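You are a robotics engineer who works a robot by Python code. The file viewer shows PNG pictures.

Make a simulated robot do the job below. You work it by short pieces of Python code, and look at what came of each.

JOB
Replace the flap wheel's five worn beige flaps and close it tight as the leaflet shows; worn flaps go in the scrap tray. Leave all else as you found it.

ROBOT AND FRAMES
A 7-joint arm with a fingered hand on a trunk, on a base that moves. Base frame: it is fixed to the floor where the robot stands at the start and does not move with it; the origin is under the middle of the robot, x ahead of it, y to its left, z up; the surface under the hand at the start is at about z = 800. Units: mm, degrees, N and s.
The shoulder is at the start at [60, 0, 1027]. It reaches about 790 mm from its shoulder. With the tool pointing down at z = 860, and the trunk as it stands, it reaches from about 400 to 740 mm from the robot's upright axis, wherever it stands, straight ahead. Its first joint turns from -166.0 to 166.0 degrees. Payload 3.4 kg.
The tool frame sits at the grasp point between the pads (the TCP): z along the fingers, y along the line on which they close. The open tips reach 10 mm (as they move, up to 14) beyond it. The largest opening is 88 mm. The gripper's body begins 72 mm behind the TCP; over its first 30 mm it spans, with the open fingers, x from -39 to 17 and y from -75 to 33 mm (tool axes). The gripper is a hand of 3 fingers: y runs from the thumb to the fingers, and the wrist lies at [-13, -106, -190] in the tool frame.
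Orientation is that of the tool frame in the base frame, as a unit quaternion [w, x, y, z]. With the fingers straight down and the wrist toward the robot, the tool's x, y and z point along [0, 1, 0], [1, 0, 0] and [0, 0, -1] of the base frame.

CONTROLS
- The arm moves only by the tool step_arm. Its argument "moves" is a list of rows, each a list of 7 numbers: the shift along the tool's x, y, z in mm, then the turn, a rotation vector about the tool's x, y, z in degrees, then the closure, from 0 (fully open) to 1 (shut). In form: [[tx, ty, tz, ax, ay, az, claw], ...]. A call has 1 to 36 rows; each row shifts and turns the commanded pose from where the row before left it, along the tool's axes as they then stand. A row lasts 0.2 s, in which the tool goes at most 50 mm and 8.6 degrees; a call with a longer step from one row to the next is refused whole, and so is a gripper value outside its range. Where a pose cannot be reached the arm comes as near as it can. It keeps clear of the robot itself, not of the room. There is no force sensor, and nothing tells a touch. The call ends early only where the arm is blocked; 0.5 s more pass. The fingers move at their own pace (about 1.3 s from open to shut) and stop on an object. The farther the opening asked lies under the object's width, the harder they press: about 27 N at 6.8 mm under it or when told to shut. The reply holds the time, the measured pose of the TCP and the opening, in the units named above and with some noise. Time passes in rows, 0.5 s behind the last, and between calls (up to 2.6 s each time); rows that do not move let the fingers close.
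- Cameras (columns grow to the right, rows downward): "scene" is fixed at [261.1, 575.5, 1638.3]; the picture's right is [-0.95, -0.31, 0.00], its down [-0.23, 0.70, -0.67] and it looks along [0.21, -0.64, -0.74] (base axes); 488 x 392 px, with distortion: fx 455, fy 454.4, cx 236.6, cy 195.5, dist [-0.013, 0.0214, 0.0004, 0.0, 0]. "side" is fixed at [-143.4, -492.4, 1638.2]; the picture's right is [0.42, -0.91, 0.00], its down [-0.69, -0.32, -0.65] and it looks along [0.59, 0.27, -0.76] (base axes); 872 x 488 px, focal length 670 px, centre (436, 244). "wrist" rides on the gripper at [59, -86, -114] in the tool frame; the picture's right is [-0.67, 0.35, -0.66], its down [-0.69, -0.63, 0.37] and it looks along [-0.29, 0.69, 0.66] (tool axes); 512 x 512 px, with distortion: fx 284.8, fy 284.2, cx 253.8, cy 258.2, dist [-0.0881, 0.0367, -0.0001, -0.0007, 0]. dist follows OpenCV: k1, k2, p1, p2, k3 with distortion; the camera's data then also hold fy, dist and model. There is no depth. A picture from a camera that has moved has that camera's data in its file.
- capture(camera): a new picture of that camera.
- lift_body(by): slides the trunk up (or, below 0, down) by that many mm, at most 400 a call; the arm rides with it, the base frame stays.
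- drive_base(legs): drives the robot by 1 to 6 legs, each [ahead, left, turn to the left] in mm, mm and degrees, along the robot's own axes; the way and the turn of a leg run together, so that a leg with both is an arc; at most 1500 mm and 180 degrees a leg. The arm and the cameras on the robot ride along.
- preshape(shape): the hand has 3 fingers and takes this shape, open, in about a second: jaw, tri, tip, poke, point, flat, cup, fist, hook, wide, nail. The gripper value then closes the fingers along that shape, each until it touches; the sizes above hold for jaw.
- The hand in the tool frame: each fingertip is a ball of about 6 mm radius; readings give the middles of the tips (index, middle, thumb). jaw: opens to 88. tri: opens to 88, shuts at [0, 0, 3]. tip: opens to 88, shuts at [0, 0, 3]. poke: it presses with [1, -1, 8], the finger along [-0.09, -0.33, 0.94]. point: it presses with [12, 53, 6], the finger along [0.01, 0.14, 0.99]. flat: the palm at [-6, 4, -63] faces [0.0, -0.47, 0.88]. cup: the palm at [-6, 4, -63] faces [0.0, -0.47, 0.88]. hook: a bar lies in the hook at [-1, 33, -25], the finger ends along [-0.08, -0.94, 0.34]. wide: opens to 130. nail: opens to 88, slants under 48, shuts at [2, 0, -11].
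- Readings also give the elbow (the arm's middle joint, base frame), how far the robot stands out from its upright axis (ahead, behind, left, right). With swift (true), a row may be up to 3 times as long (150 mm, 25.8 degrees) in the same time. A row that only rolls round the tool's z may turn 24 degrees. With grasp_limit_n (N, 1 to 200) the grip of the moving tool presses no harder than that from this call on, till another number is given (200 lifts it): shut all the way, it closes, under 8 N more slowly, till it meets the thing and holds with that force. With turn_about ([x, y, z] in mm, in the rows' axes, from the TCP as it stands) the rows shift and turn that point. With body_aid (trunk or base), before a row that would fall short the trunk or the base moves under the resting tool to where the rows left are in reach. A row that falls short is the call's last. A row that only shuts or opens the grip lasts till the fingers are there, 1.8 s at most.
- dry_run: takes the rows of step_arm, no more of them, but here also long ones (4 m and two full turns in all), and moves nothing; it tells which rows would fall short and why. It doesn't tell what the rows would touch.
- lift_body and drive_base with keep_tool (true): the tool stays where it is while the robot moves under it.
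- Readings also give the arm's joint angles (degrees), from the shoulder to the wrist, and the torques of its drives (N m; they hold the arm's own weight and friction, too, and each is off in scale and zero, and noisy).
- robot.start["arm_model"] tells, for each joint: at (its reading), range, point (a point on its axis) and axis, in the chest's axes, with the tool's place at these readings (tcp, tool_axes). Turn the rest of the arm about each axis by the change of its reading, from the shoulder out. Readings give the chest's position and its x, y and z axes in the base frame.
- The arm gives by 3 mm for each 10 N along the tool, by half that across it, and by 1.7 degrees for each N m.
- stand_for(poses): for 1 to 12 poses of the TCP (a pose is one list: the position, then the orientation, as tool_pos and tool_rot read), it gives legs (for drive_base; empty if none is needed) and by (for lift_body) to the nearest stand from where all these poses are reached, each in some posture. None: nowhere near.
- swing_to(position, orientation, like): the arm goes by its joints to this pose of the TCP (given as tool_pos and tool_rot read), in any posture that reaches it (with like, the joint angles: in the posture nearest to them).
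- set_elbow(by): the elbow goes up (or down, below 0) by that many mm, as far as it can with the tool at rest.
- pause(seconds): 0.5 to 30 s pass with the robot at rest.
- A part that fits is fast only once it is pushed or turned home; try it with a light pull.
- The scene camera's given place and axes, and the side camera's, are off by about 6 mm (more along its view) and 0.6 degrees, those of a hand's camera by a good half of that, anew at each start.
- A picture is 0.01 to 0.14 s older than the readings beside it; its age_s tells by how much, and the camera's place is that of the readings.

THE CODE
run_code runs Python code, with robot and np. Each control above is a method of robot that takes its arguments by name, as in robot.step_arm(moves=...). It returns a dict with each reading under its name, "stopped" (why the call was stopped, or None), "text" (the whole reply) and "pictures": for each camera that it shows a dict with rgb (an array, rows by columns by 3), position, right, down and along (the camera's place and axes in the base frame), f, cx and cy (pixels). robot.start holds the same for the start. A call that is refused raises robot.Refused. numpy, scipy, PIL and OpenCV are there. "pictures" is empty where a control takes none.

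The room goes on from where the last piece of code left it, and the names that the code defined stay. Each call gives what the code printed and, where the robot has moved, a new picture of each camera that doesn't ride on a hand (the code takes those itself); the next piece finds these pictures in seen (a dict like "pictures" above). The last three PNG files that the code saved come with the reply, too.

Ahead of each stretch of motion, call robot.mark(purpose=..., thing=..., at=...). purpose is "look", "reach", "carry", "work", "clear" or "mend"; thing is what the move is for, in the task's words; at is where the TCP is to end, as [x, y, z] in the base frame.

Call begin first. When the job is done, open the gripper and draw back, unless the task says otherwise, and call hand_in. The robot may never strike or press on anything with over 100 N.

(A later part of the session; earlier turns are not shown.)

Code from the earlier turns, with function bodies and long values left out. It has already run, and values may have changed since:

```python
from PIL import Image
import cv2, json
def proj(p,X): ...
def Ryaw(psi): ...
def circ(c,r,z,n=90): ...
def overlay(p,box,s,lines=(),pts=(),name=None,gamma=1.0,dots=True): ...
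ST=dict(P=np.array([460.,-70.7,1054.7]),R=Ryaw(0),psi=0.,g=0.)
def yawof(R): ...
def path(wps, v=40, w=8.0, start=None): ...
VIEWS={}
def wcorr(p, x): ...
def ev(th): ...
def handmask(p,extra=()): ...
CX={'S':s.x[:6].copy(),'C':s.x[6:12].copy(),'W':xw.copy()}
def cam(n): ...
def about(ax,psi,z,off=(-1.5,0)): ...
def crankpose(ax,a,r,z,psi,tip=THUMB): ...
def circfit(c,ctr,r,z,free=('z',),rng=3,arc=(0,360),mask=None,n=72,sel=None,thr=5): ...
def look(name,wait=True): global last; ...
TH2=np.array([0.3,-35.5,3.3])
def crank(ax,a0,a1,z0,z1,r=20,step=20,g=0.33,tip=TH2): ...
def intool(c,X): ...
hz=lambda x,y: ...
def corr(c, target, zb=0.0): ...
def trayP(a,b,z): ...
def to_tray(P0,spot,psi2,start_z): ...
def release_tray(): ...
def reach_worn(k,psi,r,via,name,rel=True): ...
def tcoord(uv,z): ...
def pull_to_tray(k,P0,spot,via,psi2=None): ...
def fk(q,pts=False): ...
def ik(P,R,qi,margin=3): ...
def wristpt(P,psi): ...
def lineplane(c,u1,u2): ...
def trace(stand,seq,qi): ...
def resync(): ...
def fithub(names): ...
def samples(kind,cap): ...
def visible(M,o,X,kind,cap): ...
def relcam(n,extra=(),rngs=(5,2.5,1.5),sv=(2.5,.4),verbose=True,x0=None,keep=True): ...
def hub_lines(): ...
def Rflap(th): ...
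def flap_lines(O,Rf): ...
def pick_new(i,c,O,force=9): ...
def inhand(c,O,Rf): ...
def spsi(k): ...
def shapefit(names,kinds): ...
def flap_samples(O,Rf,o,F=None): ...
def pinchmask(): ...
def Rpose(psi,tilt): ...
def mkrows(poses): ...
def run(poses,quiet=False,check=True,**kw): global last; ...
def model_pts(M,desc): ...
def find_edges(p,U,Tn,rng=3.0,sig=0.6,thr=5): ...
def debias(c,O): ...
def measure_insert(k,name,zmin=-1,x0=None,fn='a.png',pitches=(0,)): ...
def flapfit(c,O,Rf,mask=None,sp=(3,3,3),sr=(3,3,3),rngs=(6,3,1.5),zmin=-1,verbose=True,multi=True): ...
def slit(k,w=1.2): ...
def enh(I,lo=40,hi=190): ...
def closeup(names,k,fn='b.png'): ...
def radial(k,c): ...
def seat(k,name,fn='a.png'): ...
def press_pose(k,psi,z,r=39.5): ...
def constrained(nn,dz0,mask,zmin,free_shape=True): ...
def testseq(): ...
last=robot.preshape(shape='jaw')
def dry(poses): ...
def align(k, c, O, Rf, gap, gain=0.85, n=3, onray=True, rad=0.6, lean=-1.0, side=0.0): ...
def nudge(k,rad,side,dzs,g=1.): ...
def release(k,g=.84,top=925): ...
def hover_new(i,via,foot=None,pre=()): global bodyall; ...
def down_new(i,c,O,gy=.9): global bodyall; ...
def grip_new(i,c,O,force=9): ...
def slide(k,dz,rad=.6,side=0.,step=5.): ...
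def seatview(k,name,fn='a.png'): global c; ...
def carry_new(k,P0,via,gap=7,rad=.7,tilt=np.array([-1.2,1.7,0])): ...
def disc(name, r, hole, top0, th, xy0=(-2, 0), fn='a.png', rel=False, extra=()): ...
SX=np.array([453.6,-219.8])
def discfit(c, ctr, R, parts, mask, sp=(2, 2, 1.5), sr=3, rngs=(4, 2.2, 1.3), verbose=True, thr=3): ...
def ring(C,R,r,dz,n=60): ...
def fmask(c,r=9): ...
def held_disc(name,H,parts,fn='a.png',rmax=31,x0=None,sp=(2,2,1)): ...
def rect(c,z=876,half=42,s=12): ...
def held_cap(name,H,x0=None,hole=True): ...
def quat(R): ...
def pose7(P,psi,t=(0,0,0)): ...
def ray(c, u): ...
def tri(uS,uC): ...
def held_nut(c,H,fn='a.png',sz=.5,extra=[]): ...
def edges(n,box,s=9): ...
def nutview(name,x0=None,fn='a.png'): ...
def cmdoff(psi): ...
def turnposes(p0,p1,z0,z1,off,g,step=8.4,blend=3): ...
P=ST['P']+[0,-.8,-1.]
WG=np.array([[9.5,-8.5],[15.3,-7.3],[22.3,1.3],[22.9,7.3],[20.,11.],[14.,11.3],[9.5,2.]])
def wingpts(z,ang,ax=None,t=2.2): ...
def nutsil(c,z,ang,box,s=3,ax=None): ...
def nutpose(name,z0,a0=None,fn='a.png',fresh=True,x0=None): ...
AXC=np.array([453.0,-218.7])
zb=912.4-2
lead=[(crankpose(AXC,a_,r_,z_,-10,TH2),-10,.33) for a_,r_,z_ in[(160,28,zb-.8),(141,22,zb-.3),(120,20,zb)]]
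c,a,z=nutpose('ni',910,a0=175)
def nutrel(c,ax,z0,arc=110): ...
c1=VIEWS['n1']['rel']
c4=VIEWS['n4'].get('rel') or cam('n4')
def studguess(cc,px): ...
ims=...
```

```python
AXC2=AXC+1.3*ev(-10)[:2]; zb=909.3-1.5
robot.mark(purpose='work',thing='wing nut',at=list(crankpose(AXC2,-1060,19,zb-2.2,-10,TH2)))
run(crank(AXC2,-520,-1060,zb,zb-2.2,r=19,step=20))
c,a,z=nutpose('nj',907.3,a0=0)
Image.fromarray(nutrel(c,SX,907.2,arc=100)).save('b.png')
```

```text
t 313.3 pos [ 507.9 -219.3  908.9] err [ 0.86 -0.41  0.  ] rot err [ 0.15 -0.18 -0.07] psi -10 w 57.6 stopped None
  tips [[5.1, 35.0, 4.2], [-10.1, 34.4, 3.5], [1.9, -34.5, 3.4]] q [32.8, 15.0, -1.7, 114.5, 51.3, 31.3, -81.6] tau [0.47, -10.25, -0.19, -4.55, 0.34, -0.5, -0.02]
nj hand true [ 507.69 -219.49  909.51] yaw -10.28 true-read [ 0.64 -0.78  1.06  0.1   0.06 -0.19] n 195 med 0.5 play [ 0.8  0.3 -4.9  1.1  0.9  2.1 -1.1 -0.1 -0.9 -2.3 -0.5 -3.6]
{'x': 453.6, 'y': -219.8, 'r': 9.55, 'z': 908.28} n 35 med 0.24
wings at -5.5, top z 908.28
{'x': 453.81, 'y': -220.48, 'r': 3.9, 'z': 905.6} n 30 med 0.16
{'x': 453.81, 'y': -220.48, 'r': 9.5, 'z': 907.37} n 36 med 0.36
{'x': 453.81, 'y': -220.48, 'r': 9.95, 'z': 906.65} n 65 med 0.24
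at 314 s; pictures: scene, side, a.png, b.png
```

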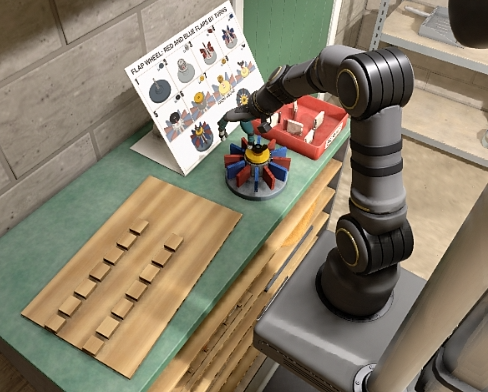

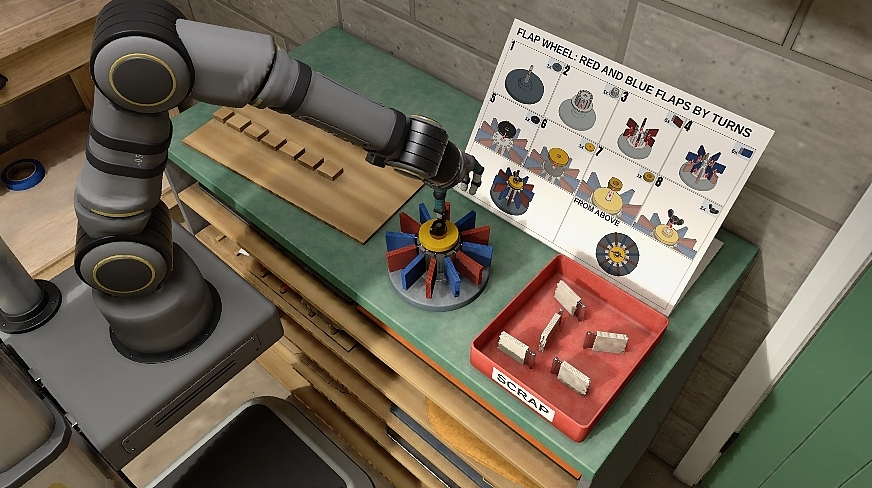

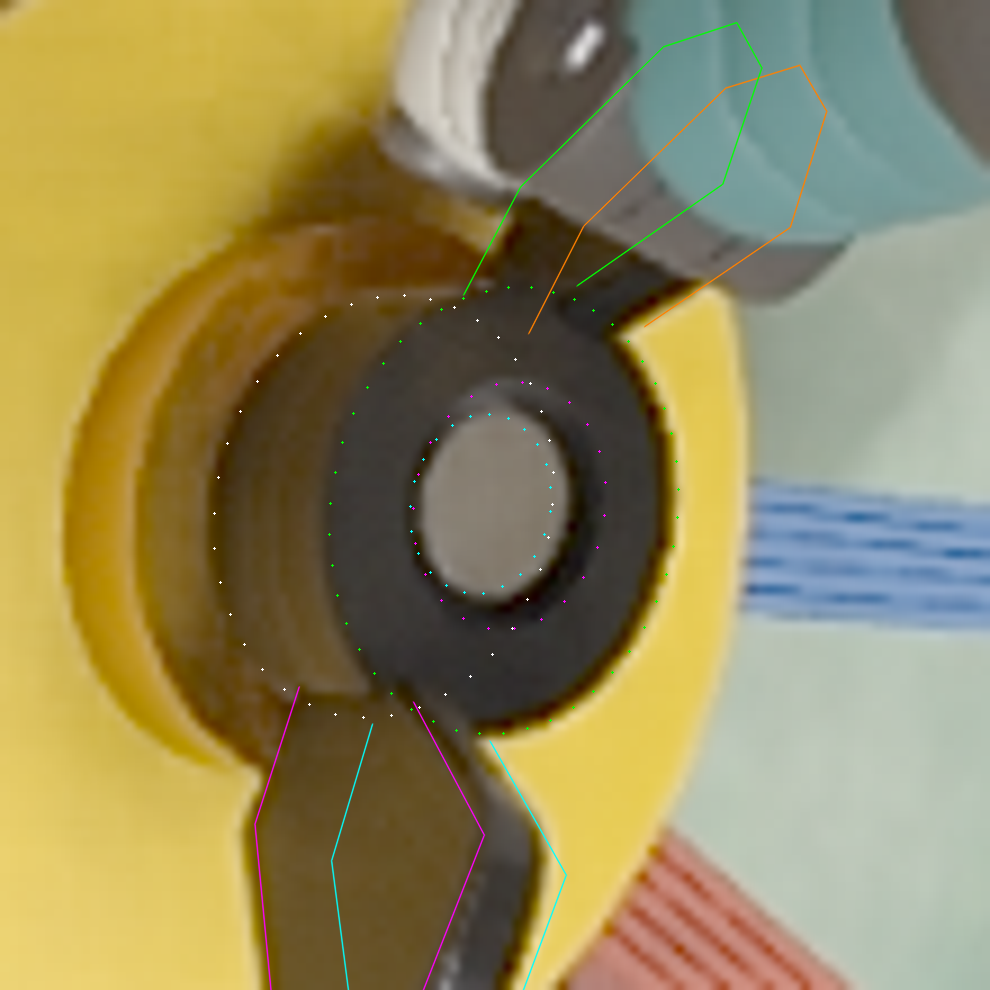

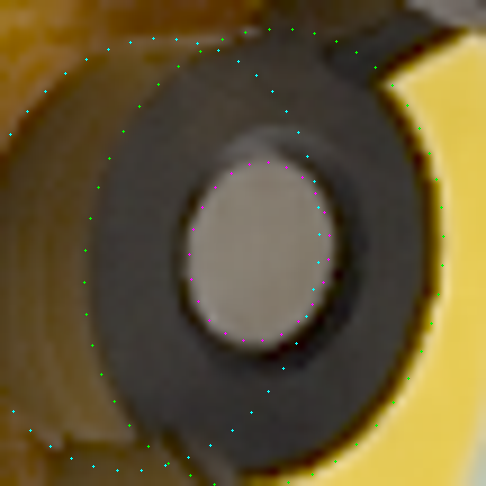

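```python
P=ST['P'].copy(); OFF=(-4.5,0); ZT=910.6; GT=.727
tg=about(SX,56,ZT,OFF)+cmdoff(56)
robot.mark(purpose='reach',thing='wing nut',at=list(tg))
hop=path([(P+[-1,3,9],-8,.33,12),(P+[-8,5,26],4,.36,16),(tg+[8,0,27],42,.58,22),(tg+[0,0,14],55,.62,12),(tg,56,.62,9)],v=20)
for q in hop: print(np.round(q[0],1),round(q[1]),round(q[2],2))
run(hop,grasp_limit_n=200)
c,a,z=nutpose('nk',907.3,a0=-5)
print('axis in tool',intool(c,np.r_[SX,z]))
```

```text
[ 505.2 -215.3  921.8] -6 0.33
[ 500.5 -214.   933.8] 2 0.35
[ 493.7 -213.9  935.8] 10 0.39
[ 484.4 -214.1  936.7] 18 0.44
[ 474.2 -214.3  937.2] 27 0.49
[ 464.6 -214.5  937.5] 35 0.55
[ 457.3 -214.5  937.4] 43 0.58
[ 452.  -214.5  930.9] 52 0.61
[ 450.2 -214.5  920.6] 55 0.62
[ 450.2 -214.5  910.6] 56 0.62
t 316.4 pos [ 449.  -216.5  909. ] err [-1.19 -1.98 -1.6 ] rot err [-0.11  0.03  0.17] psi 56.0 w 34.0 stopped None
  tips [[5.4, 22.3, 3.0], [-9.7, 23.1, 3.5], [0.5, -23.1, 2.1]] q [42.9, 30.1, 1.0, 92.1, 33.4, 77.6, -128.2] tau [-0.15, -12.28, -0.06, -3.71, 0.29, 0.31, 0.07]
nk hand true [ 448.95 -216.91  908.64] yaw 56.05 true-read [-0.7  -0.28  1.41  0.41 -0.23 -0.09] n 294 med 0.56 play [ 0.8  0.3 -4.7  1.2  1.   2.4 -0.1 -0.1 -1.1 -2.2 -1.  -3.6]
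{'x': 453.6, 'y': -219.8, 'r': 9.55, 'z': 908.12} n 34 med 0.74
wings at -6.0, top z 908.12
axis in tool [-5.46  0.2   0.54]
at 316 s; pictures: scene, side, a.png
```

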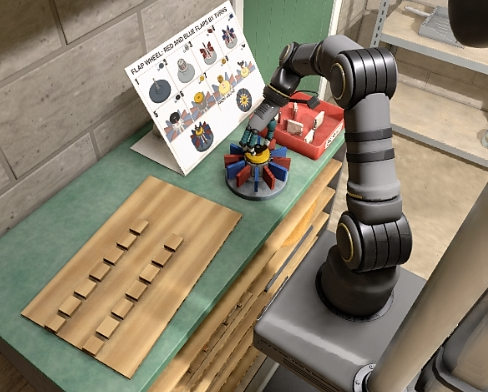

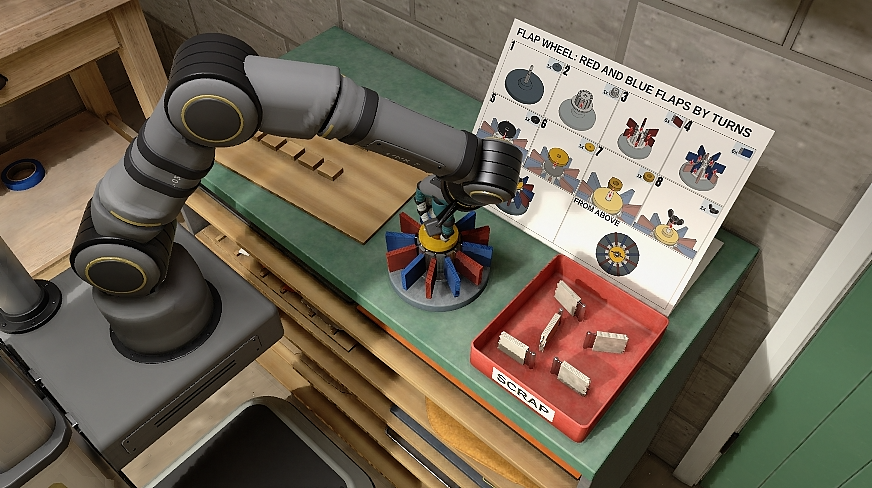

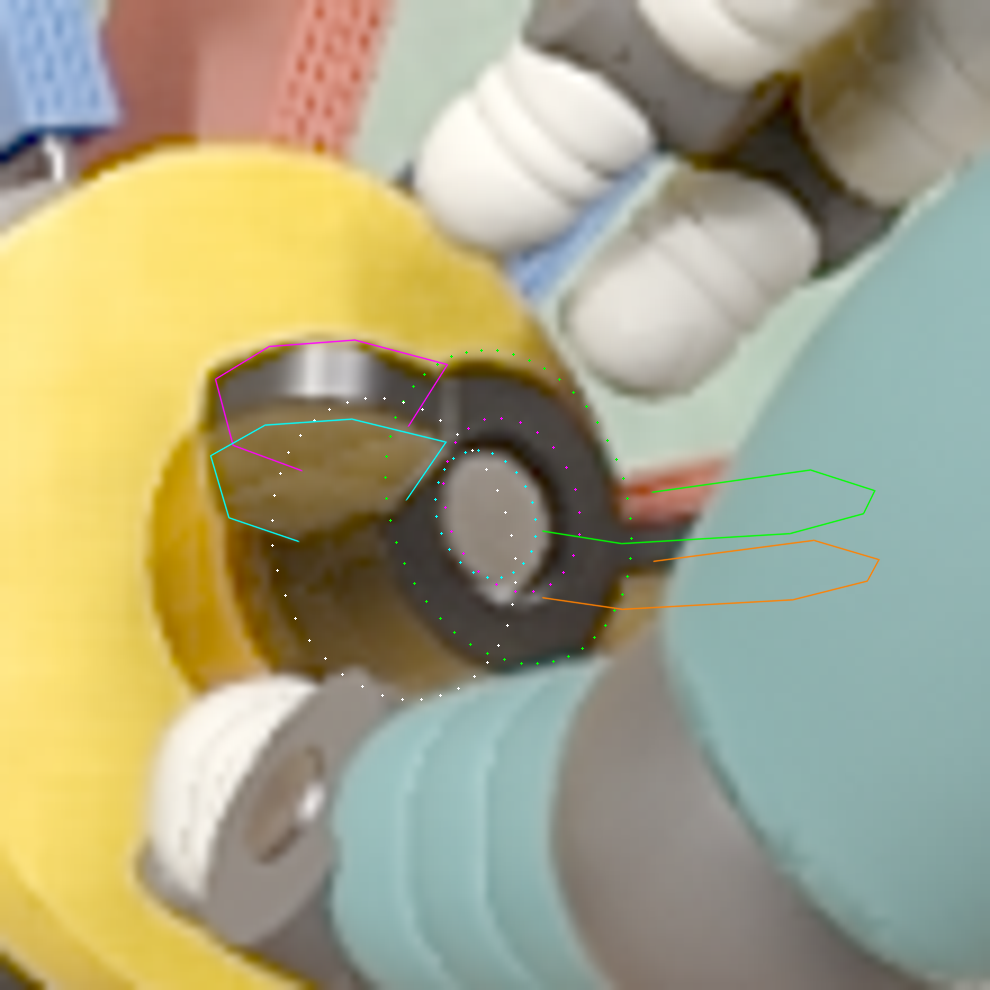

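```python
robot.mark(purpose='work',thing='wing nut',at=list(about(SX,-110,911,OFF)))
ps=turnposes(56,-58,911.4,910.9,OFF,GT); ps=[(q[0]+[.4,0,0],q[1],q[2]) for q in ps]
run(ps)
def nutcheck(name,a0,z0=906.6):
    c,a,z=nutpose(name,z0,a0=a0)
    ph=np.degrees(np.arctan2(*(np.array(c['position'])[:2]-SX)[::-1]))
    qs=circfit(c,SX,3.9,905.6,free=('x','y'),arc=(ph+80,ph+280),n=30,rng=2.2,thr=1.5); print('axis in tool',intool(c,np.array([qs['x'],qs['y'],905.6])),'wing - hand',round(a-yawof(c['R']),1))
    return c,a
c,a=nutcheck('nl',-100)
```

```text
t 320.1 pos [ 456.4 -215.4  910. ] err [-0.32 -0.53 -0.9 ] rot err [0.11 0.03 0.41] psi -58.0 w 20.8 stopped None
  tips [[5.3, 16.6, 2.4], [-9.3, 17.8, 3.0], [-1.4, -16.4, 3.1]] q [11.7, 2.3, -14.7, 130.7, -35.1, 13.6, 46.3] tau [0.06, -7.69, 0.05, -4.13, 0.03, -0.41, 0.1]
nl hand true [ 458.7  -216.11  909.88] yaw -57.58 true-read [ 1.64 -1.13 -0.24  0.13 -0.01 -0.03] n 299 med 0.63 play [ 1.   0.4 -4.9  0.6  0.2  1.3 -0.9 -0.5 -1.1 -2.2 -0.1 -3.2]
{'x': 453.6, 'y': -219.8, 'r': 9.55, 'z': 907.07} n 28 med 0.57
wings at -134.0, top z 907.07
{'x': 453.72, 'y': -220.28, 'r': 3.9, 'z': 905.6} n 30 med 0.39
axis in tool [-6.45  0.87  4.25] wing - hand -76.4
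at 320 s; pictures: scene, side, a.png
```

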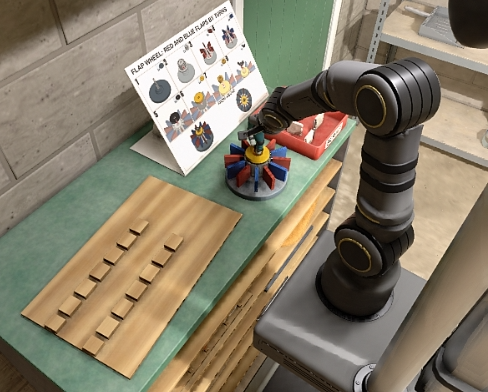

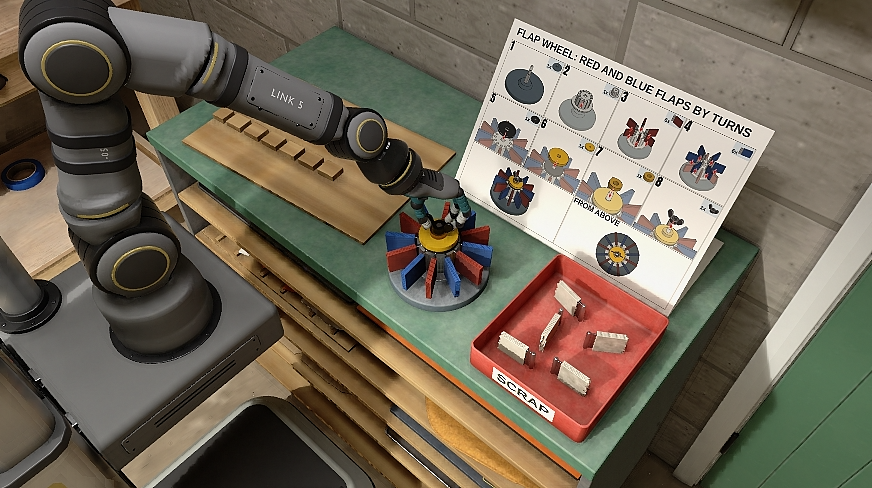

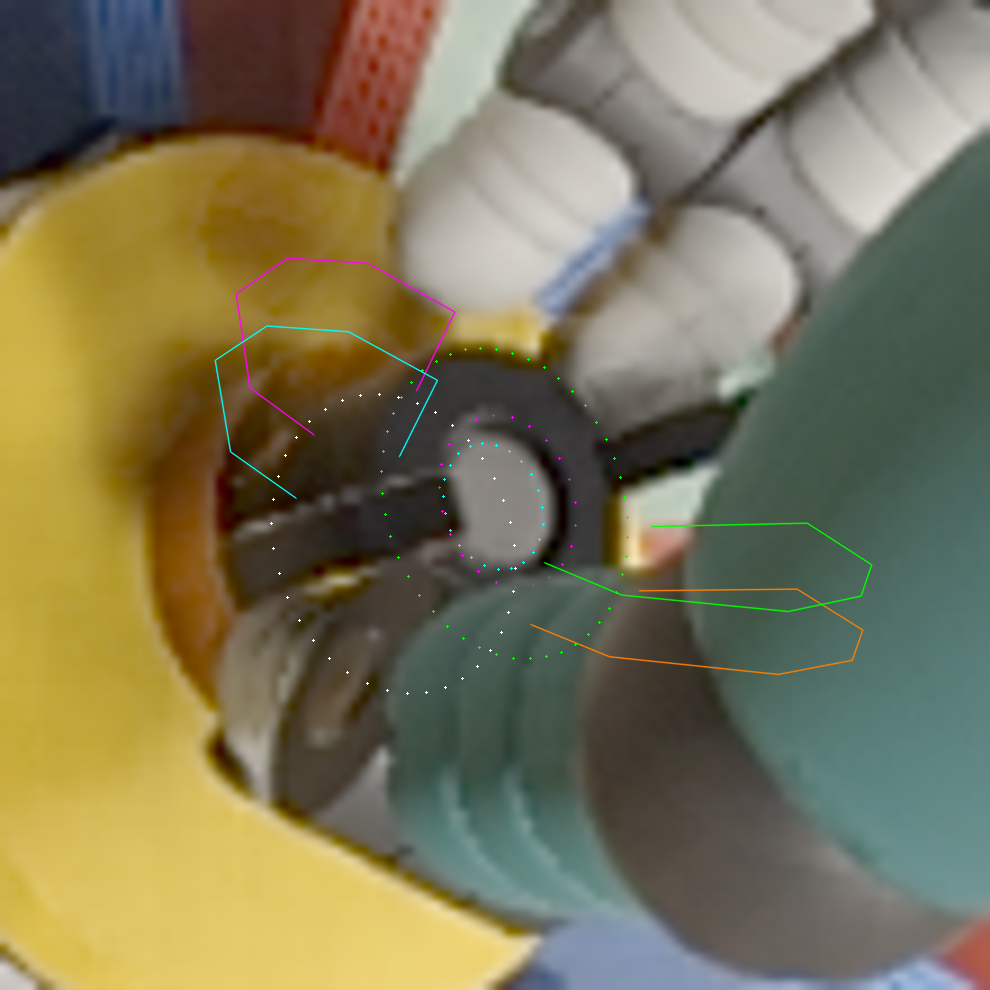

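```python
def wingfit(c,ax,z,a0,span=25):
    im=np.log(np.clip(c['rgb'].mean(2),4,255)).astype(np.float32); best=[]
    rim=np.array([[11,5.],[12.5,8.5],[14.5,11.],[17,11.4],[19.5,10.8],[21.5,9],[22.6,6.5]])
    from scipy.ndimage import map_coordinates as mc
    for a in a0+np.arange(-span,span+.1,.5):
        near=a if np.dot(ev(a)[:2],np.array(c['position'])[:2]-ax)>0 else a+180
        val=lambda sd:(lambda U:mc(im,[U[:,1],U[:,0]],order=1))(proj(c,np.array([np.r_[ax,z+h]+r*ev(near)+sd*ev(near+90) for r,h in rim])))
        inn=np.stack([val(s) for s in(-1.3,0,1.3)]); 
        best.append((np.minimum(np.abs(val(-2.7)-inn[0]),.5).mean()+np.minimum(np.abs(val(2.7)-inn[2]),.5).mean()-2*inn.std(0).mean(),a))
    return max(best)[1]
def nutcheck(name,a0,z0=906.5,fresh=True,span=25):
    if fresh: look(name)
    p=VIEWS[name]; c0=wcorr(p,CX['W'])
    hull=cv2.convexHull(proj(c0,np.vstack([circ(SX,26,z0+12,24),circ(SX,16,888,24)])).astype(np.int32)).reshape(-1,2)
    c=relcam(name,extra=[hull]) if fresh else p['rel']
    ph=np.degrees(np.arctan2(*(np.array(c['position'])[:2]-SX)[::-1]))
    qs=circfit(c,SX,3.9,905.6,free=('x','y'),arc=(ph+80,ph+280),n=30,rng=2.2,thr=1.5); ax=np.array([qs['x'],qs['y']])
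    a=wingfit(c,ax,z0,a0,span); c['ax']=ax
    print('axis in tool',intool(c,np.r_[ax,905.6]),'wing',a,'wing - hand',round(a-yawof(c['R']),1))
    u=proj(c,np.r_[ax,z0][None])[0].astype(int)
    overlay(c,(u[0]-50,u[1]-45,u[0]+50,u[1]+45),10,[circ(ax,9.55,z0,48),circ(ax,3.9,905.6,24)]+wingpts(z0,a,ax,2.0),gamma=.45,name='a.png')
    return c,a
c,a=nutcheck('nl',-100,fresh=False)
```

```text
{'x': 453.72, 'y': -220.28, 'r': 3.9, 'z': 905.6} n 30 med 0.39
axis in tool [-6.45  0.87  4.25] wing -96.5 wing - hand -38.9
at 320 s; pictures: a.png
```

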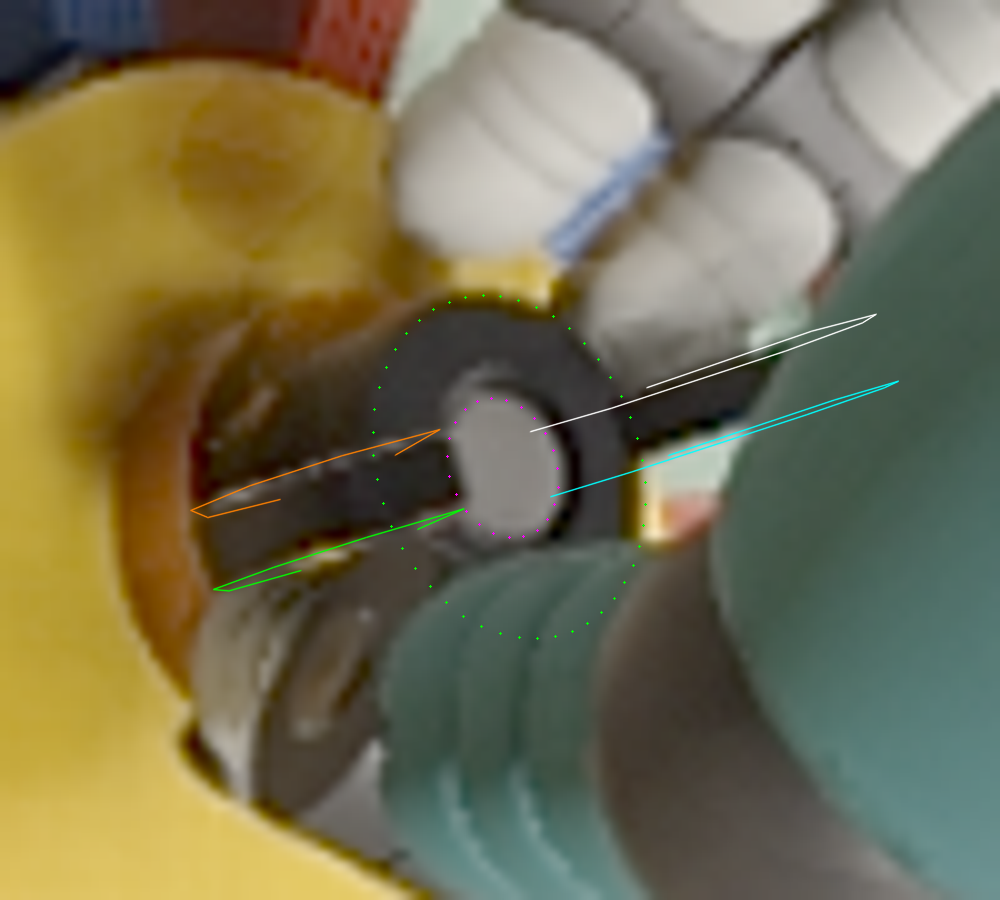

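```python
def turnstep(c,dpsi,off=OFF,g=None,step=7.,gain=.9,dz=0.):
    g=ST['g'] if g is None else g
    d=intool(c,np.r_[c['ax'],905.6])[:2]; p0=ST['psi']; axc=ST['P']+Ryaw(p0)@np.r_[d,0]; n=int(np.ceil(abs(dpsi)/step)); out=[]
    for i in range(1,n+1):
        ps=p0+dpsi*i/n; o=d+gain*(np.array(off)-d)*min(1,i/2); out.append((axc-Ryaw(ps)@np.r_[o,0]+[0,0,dz*i/n],ps,g))
    return run(out)
turnstep(c,-28)
c,a=nutcheck('nm',-115)
```

```text
t 321.4 pos [ 456.3 -219.5  910.2] err [-0.08 -0.89 -0.7 ] rot err [-0.23 -0.12  0.24] psi -86.0 w 21.1 stopped None
  tips [[5.3, 16.6, 2.4], [-9.1, 17.1, 3.2], [-1.4, -17.8, 2.9]] q [3.7, 7.1, -15.0, 125.0, -51.7, 33.9, 91.0] tau [-0.38, -8.42, -0.28, -4.22, -0.23, 0.01, 0.14]
nm hand true [ 458.45 -221.78  910.75] yaw -85.48 true-read [ 1.92 -0.81  0.6   0.29 -0.15  0.12] n 289 med 0.53 play [ 0.5 -0.  -5.3  0.2 -0.2  1.1 -0.9 -0.5 -1.1 -1.6 -0.3 -3.4]
{'x': 453.53, 'y': -220.43, 'r': 3.9, 'z': 905.6} n 30 med 0.15
axis in tool [-4.82 -1.72  5.14] wing -122.0 wing - hand -36.5
at 321 s; pictures: scene, side, a.png
```

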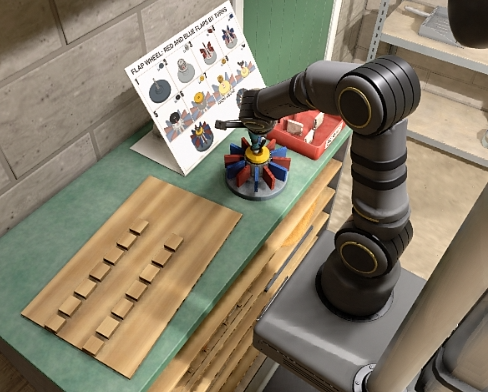

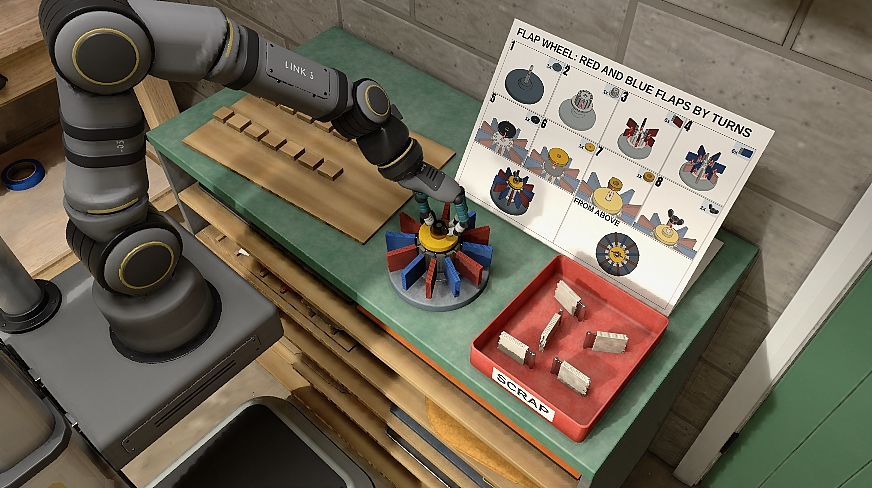

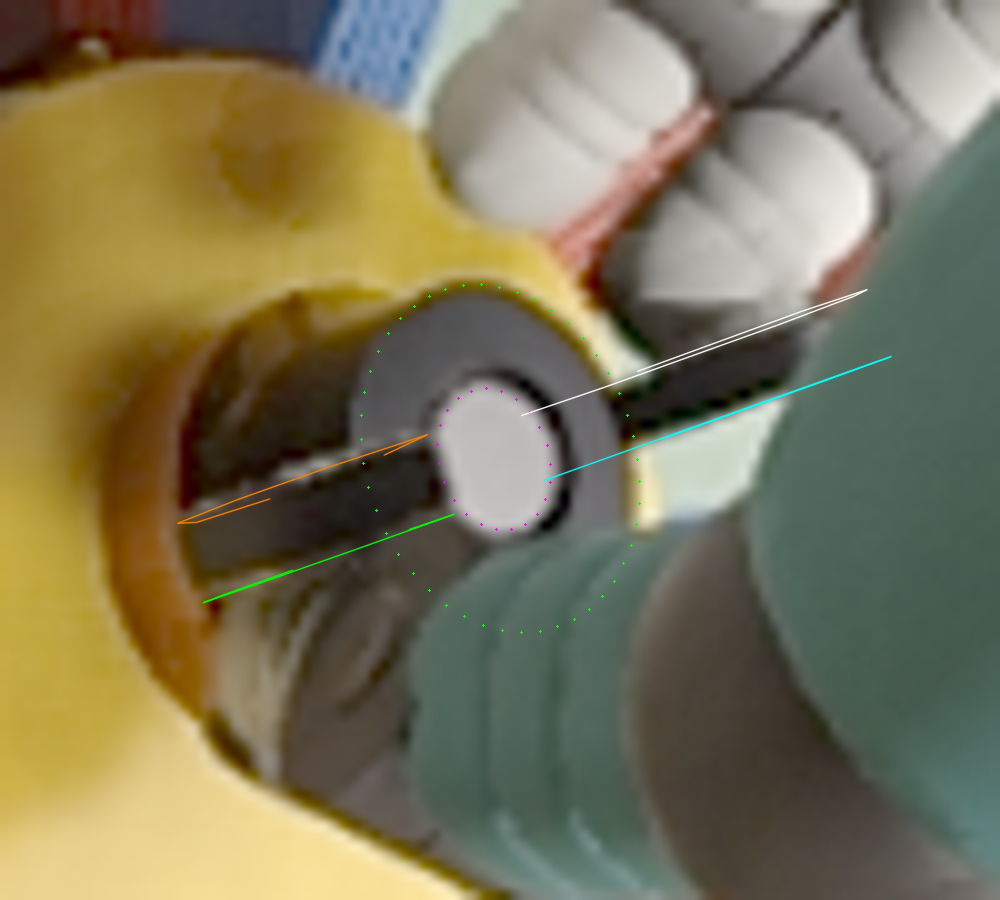

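```python
turnstep(c,-28,off=(-4.0,.3))
c,a=nutcheck('nn',-140,z0=906.1)
Image.fromarray(nutrel(c,c['ax'],906.2,arc=100)).save('b.png')
```

```text
t 322.6 pos [ 455.9 -220.4  910. ] err [ 0.67 -1.6  -0.9 ] rot err [-0.07 -0.34  0.23] psi -114.0 w 20.9 stopped None
  tips [[5.3, 16.6, 2.4], [-8.9, 17.8, 3.6], [-0.4, -16.7, 2.9]] q [0.5, 15.5, -14.6, 114.1, -42.2, 53.6, 109.1] tau [-0.74, -9.29, -0.23, -3.77, -0.02, 0.19, 0.11]
nn hand true [ 457.84 -222.23  910.5 ] yaw -113.5 true-read [ 2.62 -1.16  0.41  0.35 -0.1   0.28] n 304 med 0.61 play [ 0.3 -0.4 -5.5  0.1 -0.3  1.5 -0.9 -0.5 -0.4 -1.8 -0.4 -3.9]
{'x': 453.49, 'y': -220.35, 'r': 3.9, 'z': 905.6} n 30 med 0.09
axis in tool [-4.76  0.05  4.89] wing -152.0 wing - hand -38.5
{'x': 453.49, 'y': -220.35, 'r': 3.9, 'z': 905.6} n 30 med 0.09
{'x': 453.49, 'y': -220.35, 'r': 9.5, 'z': 906.36} n 26 med 0.3
{'x': 453.49, 'y': -220.35, 'r': 9.81, 'z': 906.04} n 47 med 0.43
at 323 s; pictures: scene, side, a.png, b.png
```

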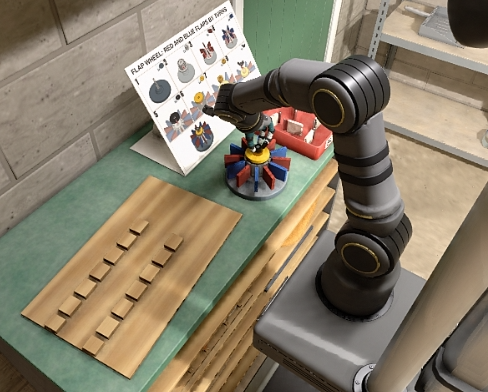

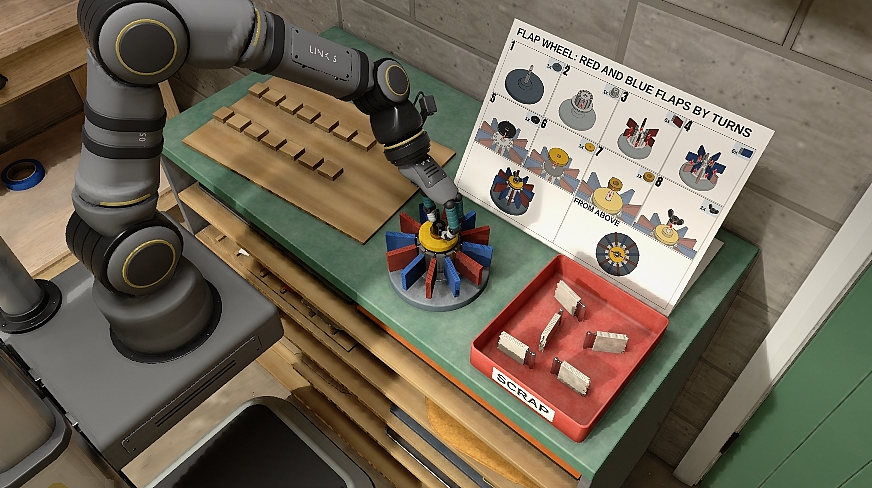

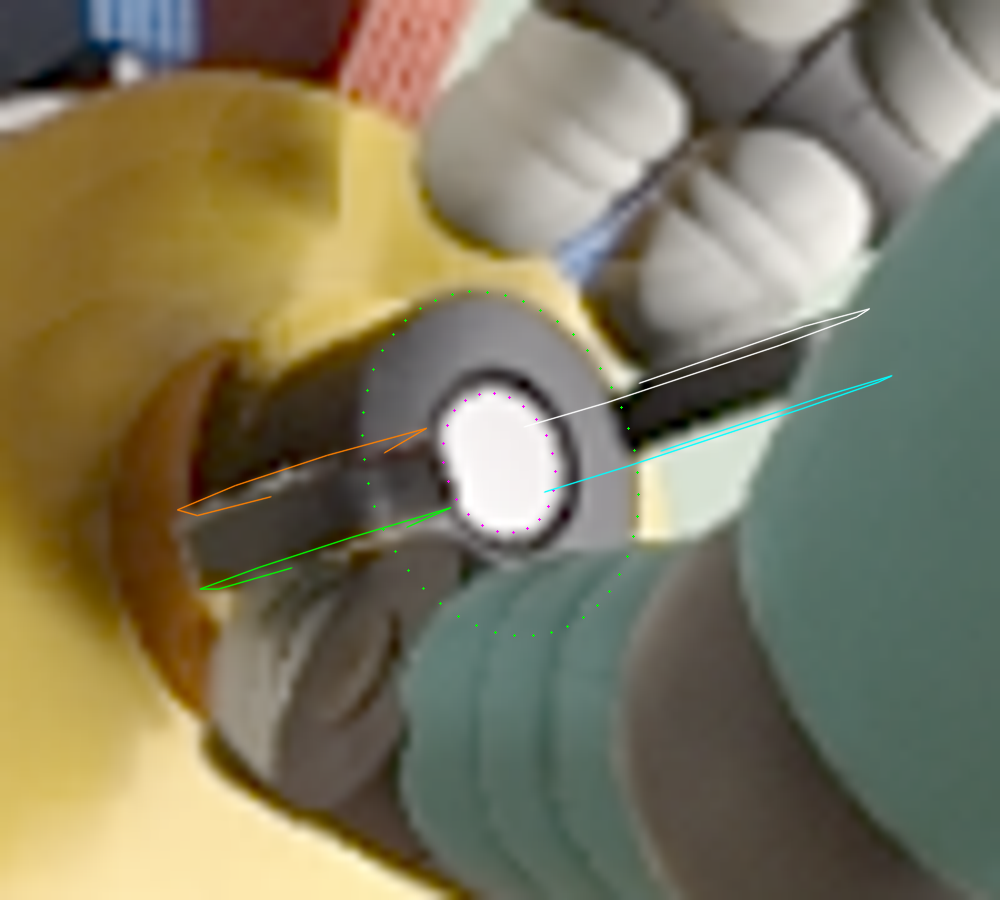

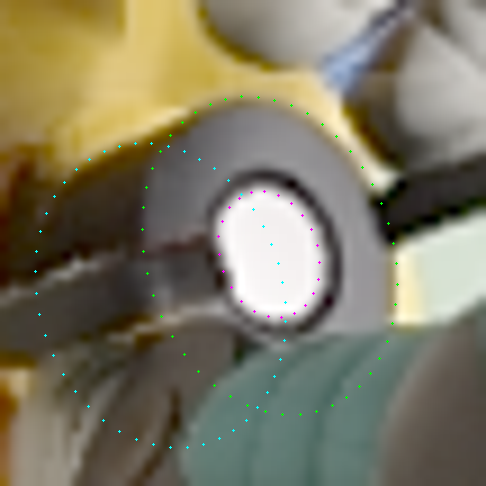

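```python
turnstep(c,-28,off=(-4.3,.3))
c,a=nutcheck('no',-168,z0=906.0)
```

```text
t 323.8 pos [ 454.3 -221.2  910.4] err [ 0.55 -1.03 -0.5 ] rot err [ 0.21 -0.1  -0.05] psi -142.0 w 20.9 stopped None
  tips [[5.3, 16.6, 2.4], [-8.9, 17.8, 3.6], [-1.5, -16.2, 2.1]] q [0.8, 25.5, -16.2, 99.9, -29.4, 71.1, 122.4] tau [-0.07, -11.66, -0.91, -3.98, -0.13, 0.28, 0.14]
no hand true [ 456.15 -223.94  910.81] yaw -141.54 true-read [ 1.55 -1.72 -0.07 -0.06 -0.07  0.41] n 314 med 0.55 play [ 0.5 -0.2 -5.5 -0.2 -0.2  1.5 -0.9 -0.3 -0.6 -1.8 -0.5 -3.6]
{'x': 453.45, 'y': -219.72, 'r': 3.9, 'z': 905.6} n 30 med 0.17
axis in tool [-4.99 -0.48  5.21] wing -177.5 wing - hand -36.0
at 324 s; pictures: scene, side, a.png
```

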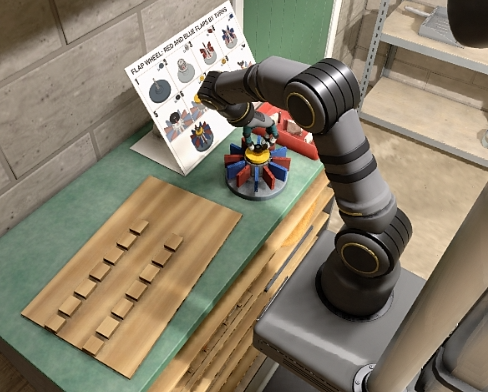

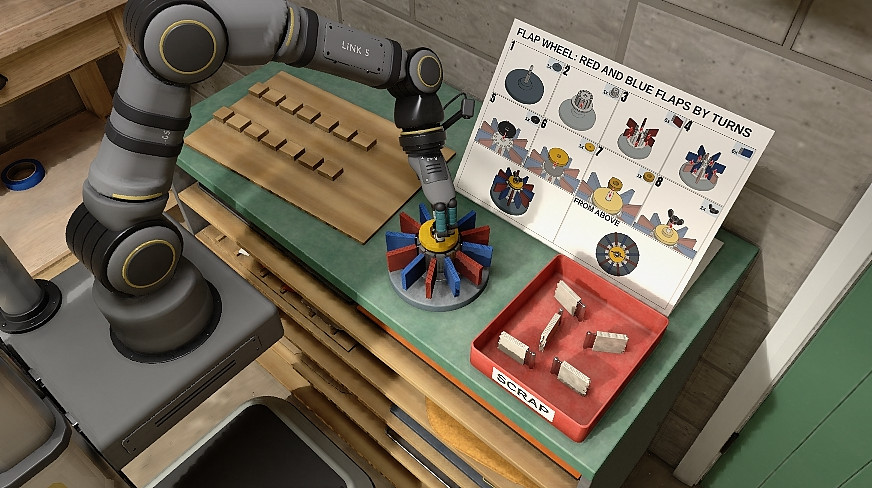

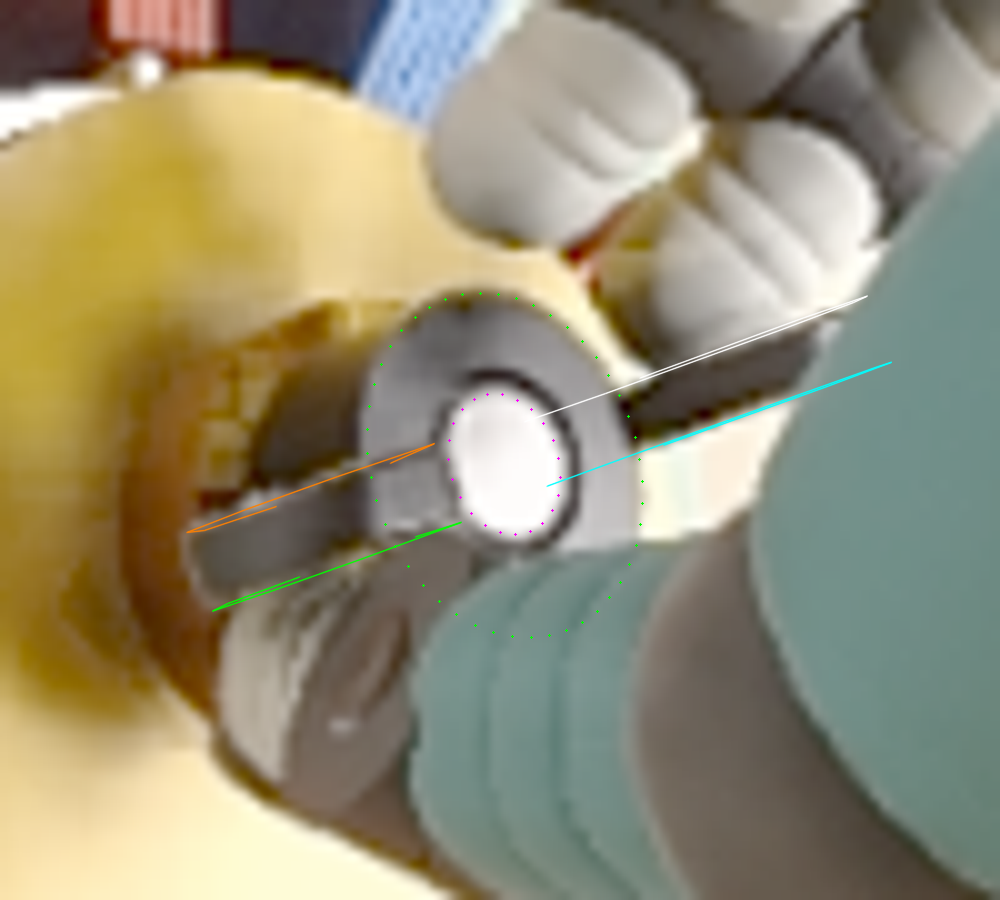

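```python
turnstep(c,-28,off=(-4.3,.3))
c,a=nutcheck('np',-195,z0=905.9)
print(last["joints allow a turn about the tool's z of"],last['elbow'])
```

```text
t 324.9 pos [ 452.2 -220.6  909.6] err [ 0.16 -0.4  -1.3 ] rot err [-0.31 -0.19  0.23] psi -170.0 w 21.1 stopped None
  tips [[5.3, 16.6, 2.4], [-9.4, 19.2, 3.4], [-1.5, -16.2, 2.1]] q [3.4, 35.0, -18.7, 86.1, -16.3, 86.1, 136.5] tau [0.01, -12.83, -1.39, -3.79, -0.02, 0.22, 0.15]
np hand true [ 454.23 -224.94  910.49] yaw -168.86 true-read [ 1.18 -1.36  0.77  0.17 -0.06  0.91] n 317 med 0.53 play [-0.1 -0.5 -5.6 -0.1 -0.2  1.5 -0.8 -0.6 -0.8 -2.2 -1.  -4.3]
{'x': 453.38, 'y': -219.84, 'r': 3.9, 'z': 905.6} n 30 med 0.13
axis in tool [-5.17 -0.13  4.89] wing -204.5 wing - hand -35.6
[70.0, -110.0] [335.3, -2.5, 1223.7]
at 325 s; pictures: scene, side, a.png
```

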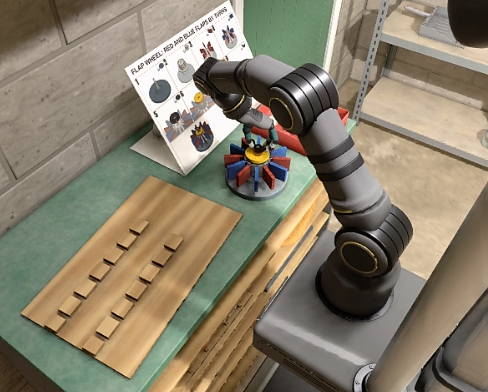

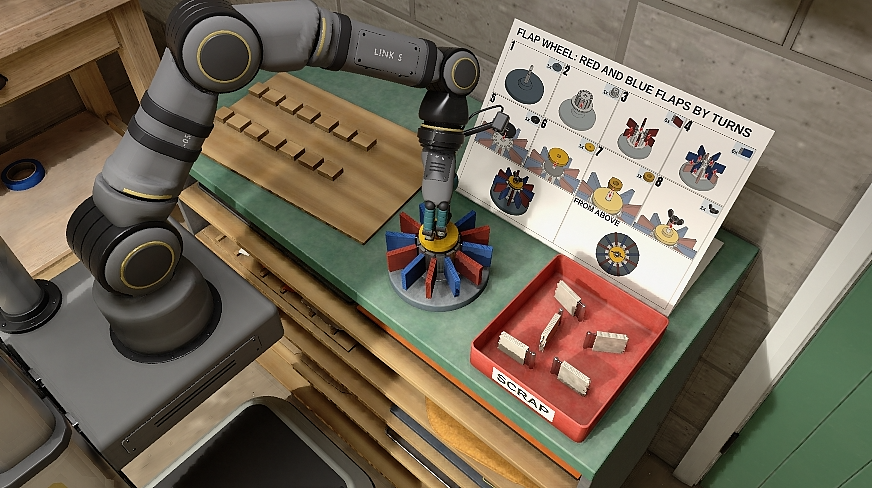

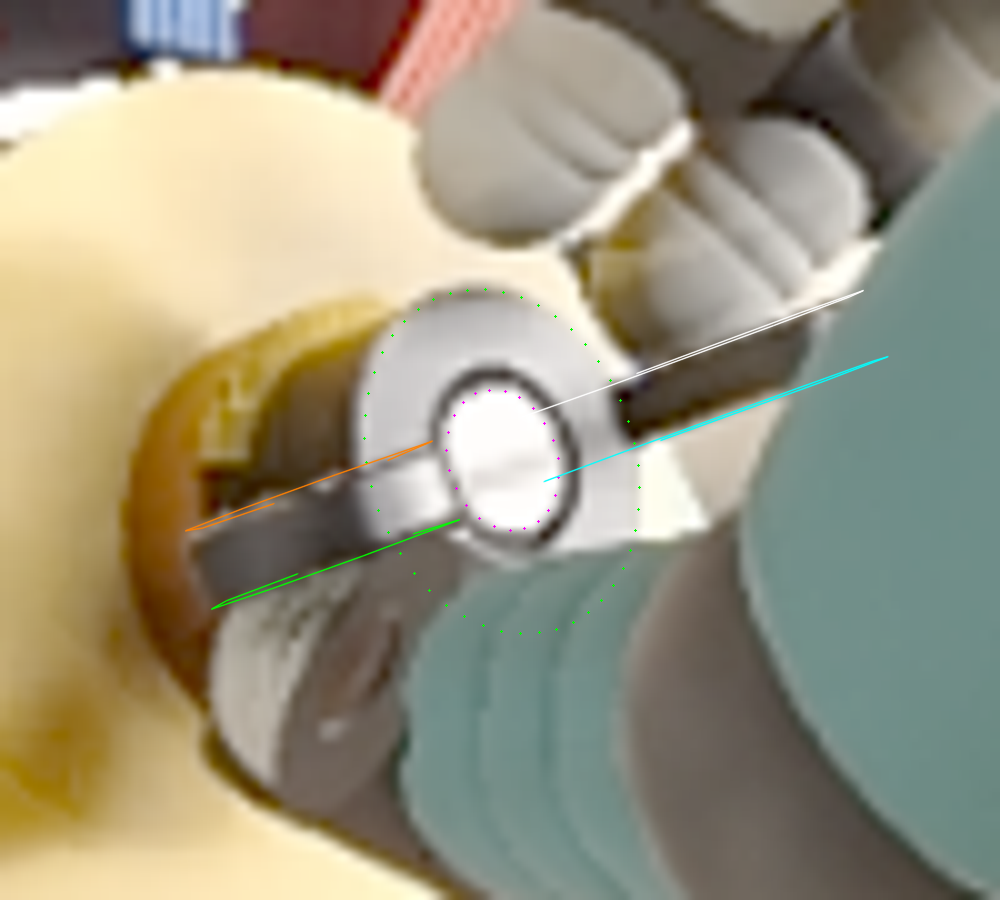

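```python
turnstep(c,-28,off=(-4.3,.3))
c,a=nutcheck('nq',-222,z0=905.8)
print(last["joints allow a turn about the tool's z of"],last['elbow'])
```

```text
t 326.4 pos [ 449.4 -222.1  909.5] err [-0.76 -2.76 -1.4 ] rot err [-0.16  0.03  0.34] psi -198.0 w 22.8 stopped None
  tips [[5.3, 16.6, 2.4], [-9.4, 19.2, 3.4], [-2.0, -18.0, 2.9]] q [8.0, 42.4, -21.5, 74.9, -2.2, 98.2, 152.5] tau [-0.57, -14.85, -1.16, -3.43, 0.07, 0.33, 0.11]
nq hand true [ 451.31 -225.14  910.66] yaw 162.4 true-read [ 1.53 -2.27  2.02  0.15  0.06 -0.1 ] n 314 med 0.44 play [ 0.5  0.  -5.1 -0.1 -0.2  2.3  0.1  0.4  0.  -1.5 -0.3 -3.6]
{'x': 453.74, 'y': -219.65, 'r': 3.9, 'z': 905.6} n 30 med 0.22
axis in tool [-5.97 -0.64  5.06] wing -219.0 wing - hand -381.4
[40.0, -130.0] [349.0, -28.5, 1197.9]
at 326 s; pictures: scene, side, a.png
```

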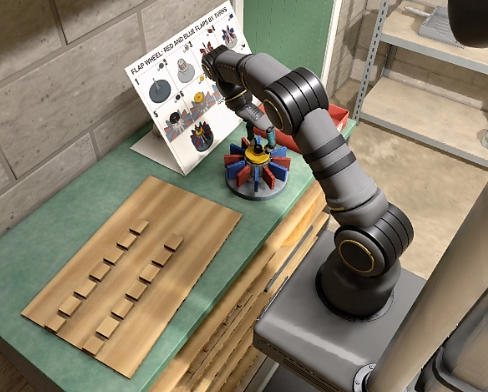

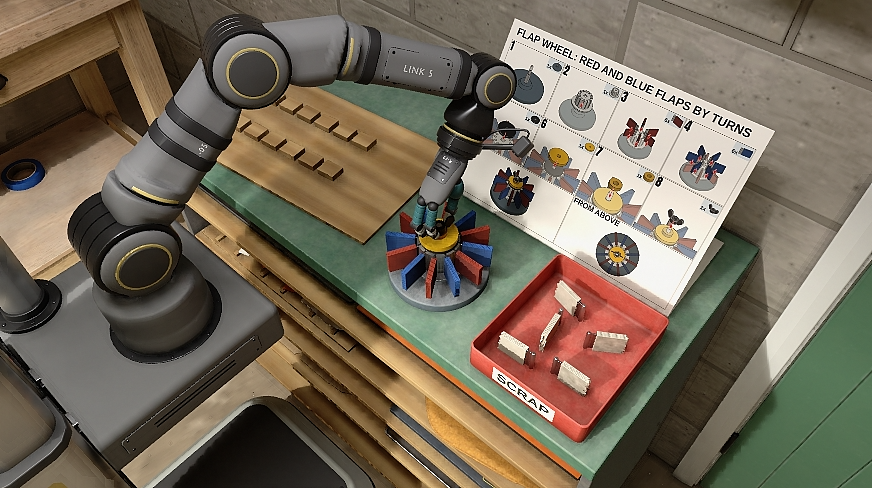

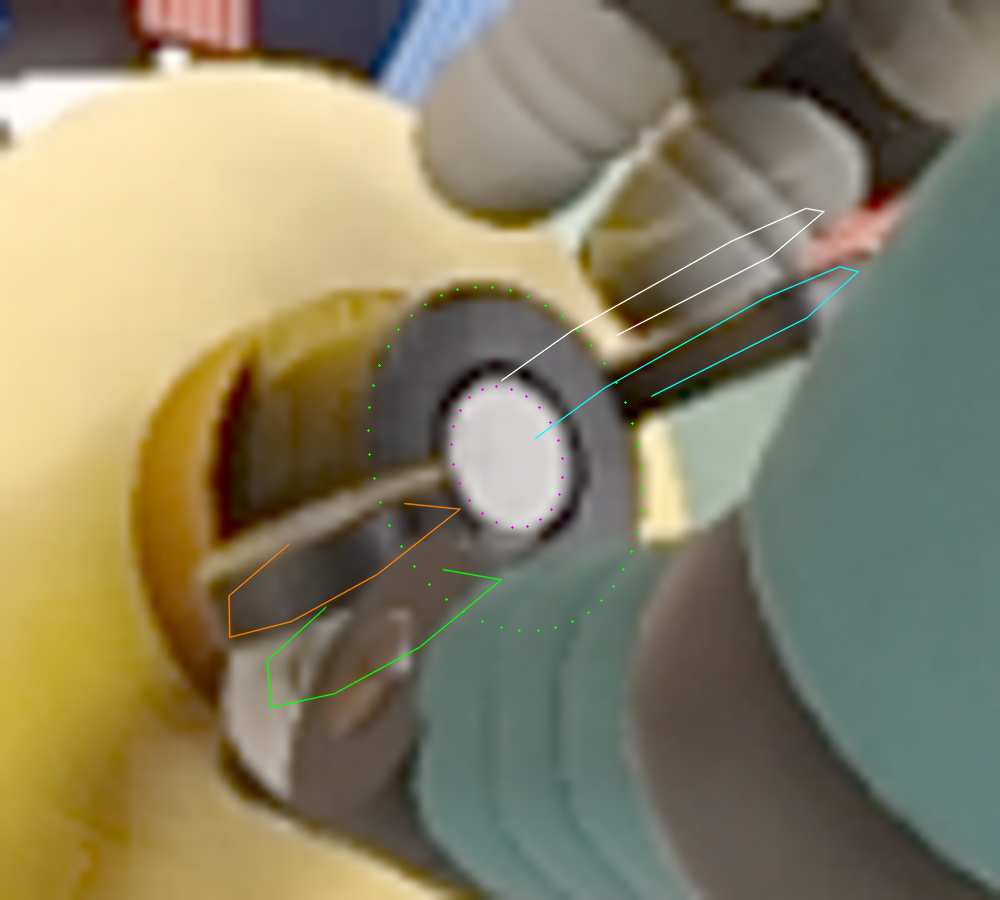

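```python
def wingfit(c,ax,z,a0,span=25):
    # the far wing's outer edge against the background and the near wing's dark rim, both by gradient strength
    from scipy.ndimage import map_coordinates as mc
    im=np.log(np.clip(c['rgb'].mean(2),4,255)).astype(np.float32); best=[]
    for a in a0+np.arange(-span,span+.1,.5):
        near=a if np.dot(ev(a)[:2],np.array(c['position'])[:2]-ax)>0 else a+180
        val=lambda an,pts,sd:(lambda U:mc(im,[U[:,1],U[:,0]],order=1))(proj(c,np.array([np.r_[ax,z+h]+r*ev(an)+sd*ev(an+90) for r,h in pts])))
        far=np.array([[10.3,3.5],[11,5.],[11.8,6.8],[12.5,8.3],[13.3,9.8]]); sg=-1
        best.append((np.clip(val(near+180,far,sg*2.9)-val(near+180,far,sg*1.1),0,2).mean(),a))
    return max(best)[1]
ims=[]
for n,a0 in(('nl',-96),('nm',-122),('nn',-152),('no',-178),('np',-204),('nq',-228)):
    cc=VIEWS[n]['rel']; a=wingfit(cc,cc['ax'],906,a0,15); print(n,a,round((a-yawof(cc['R'])+180)%360-180,1),VIEWS[n]['read']['joint torques'],VIEWS[n]['read']['grip_width'])
    ims.append(overlay(cc,(200,275,280,345),6,wingpts(906,a,cc['ax'],2.0),gamma=.5))
Image.fromarray(np.vstack([np.hstack(ims[:3]),np.hstack(ims[3:])])).save('a.png')
```

```text
nl -91.0 -33.4 [0.06, -7.69, 0.05, -4.13, 0.03, -0.41, 0.1] 20.8
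nm -119.0 -33.5 [-0.38, -8.42, -0.28, -4.22, -0.23, 0.01, 0.14] 21.1
nn -147.0 -33.5 [-0.74, -9.29, -0.23, -3.77, -0.02, 0.19, 0.11] 20.9
no -174.0 -32.5 [-0.07, -11.66, -0.91, -3.98, -0.13, 0.28, 0.14] 20.9
np -201.5 -32.6 [0.01, -12.83, -1.39, -3.79, -0.02, 0.22, 0.15] 21.1
nq -224.5 -26.9 [-0.57, -14.85, -1.16, -3.43, 0.07, 0.33, 0.11] 22.8
at 326 s; pictures: a.png
```

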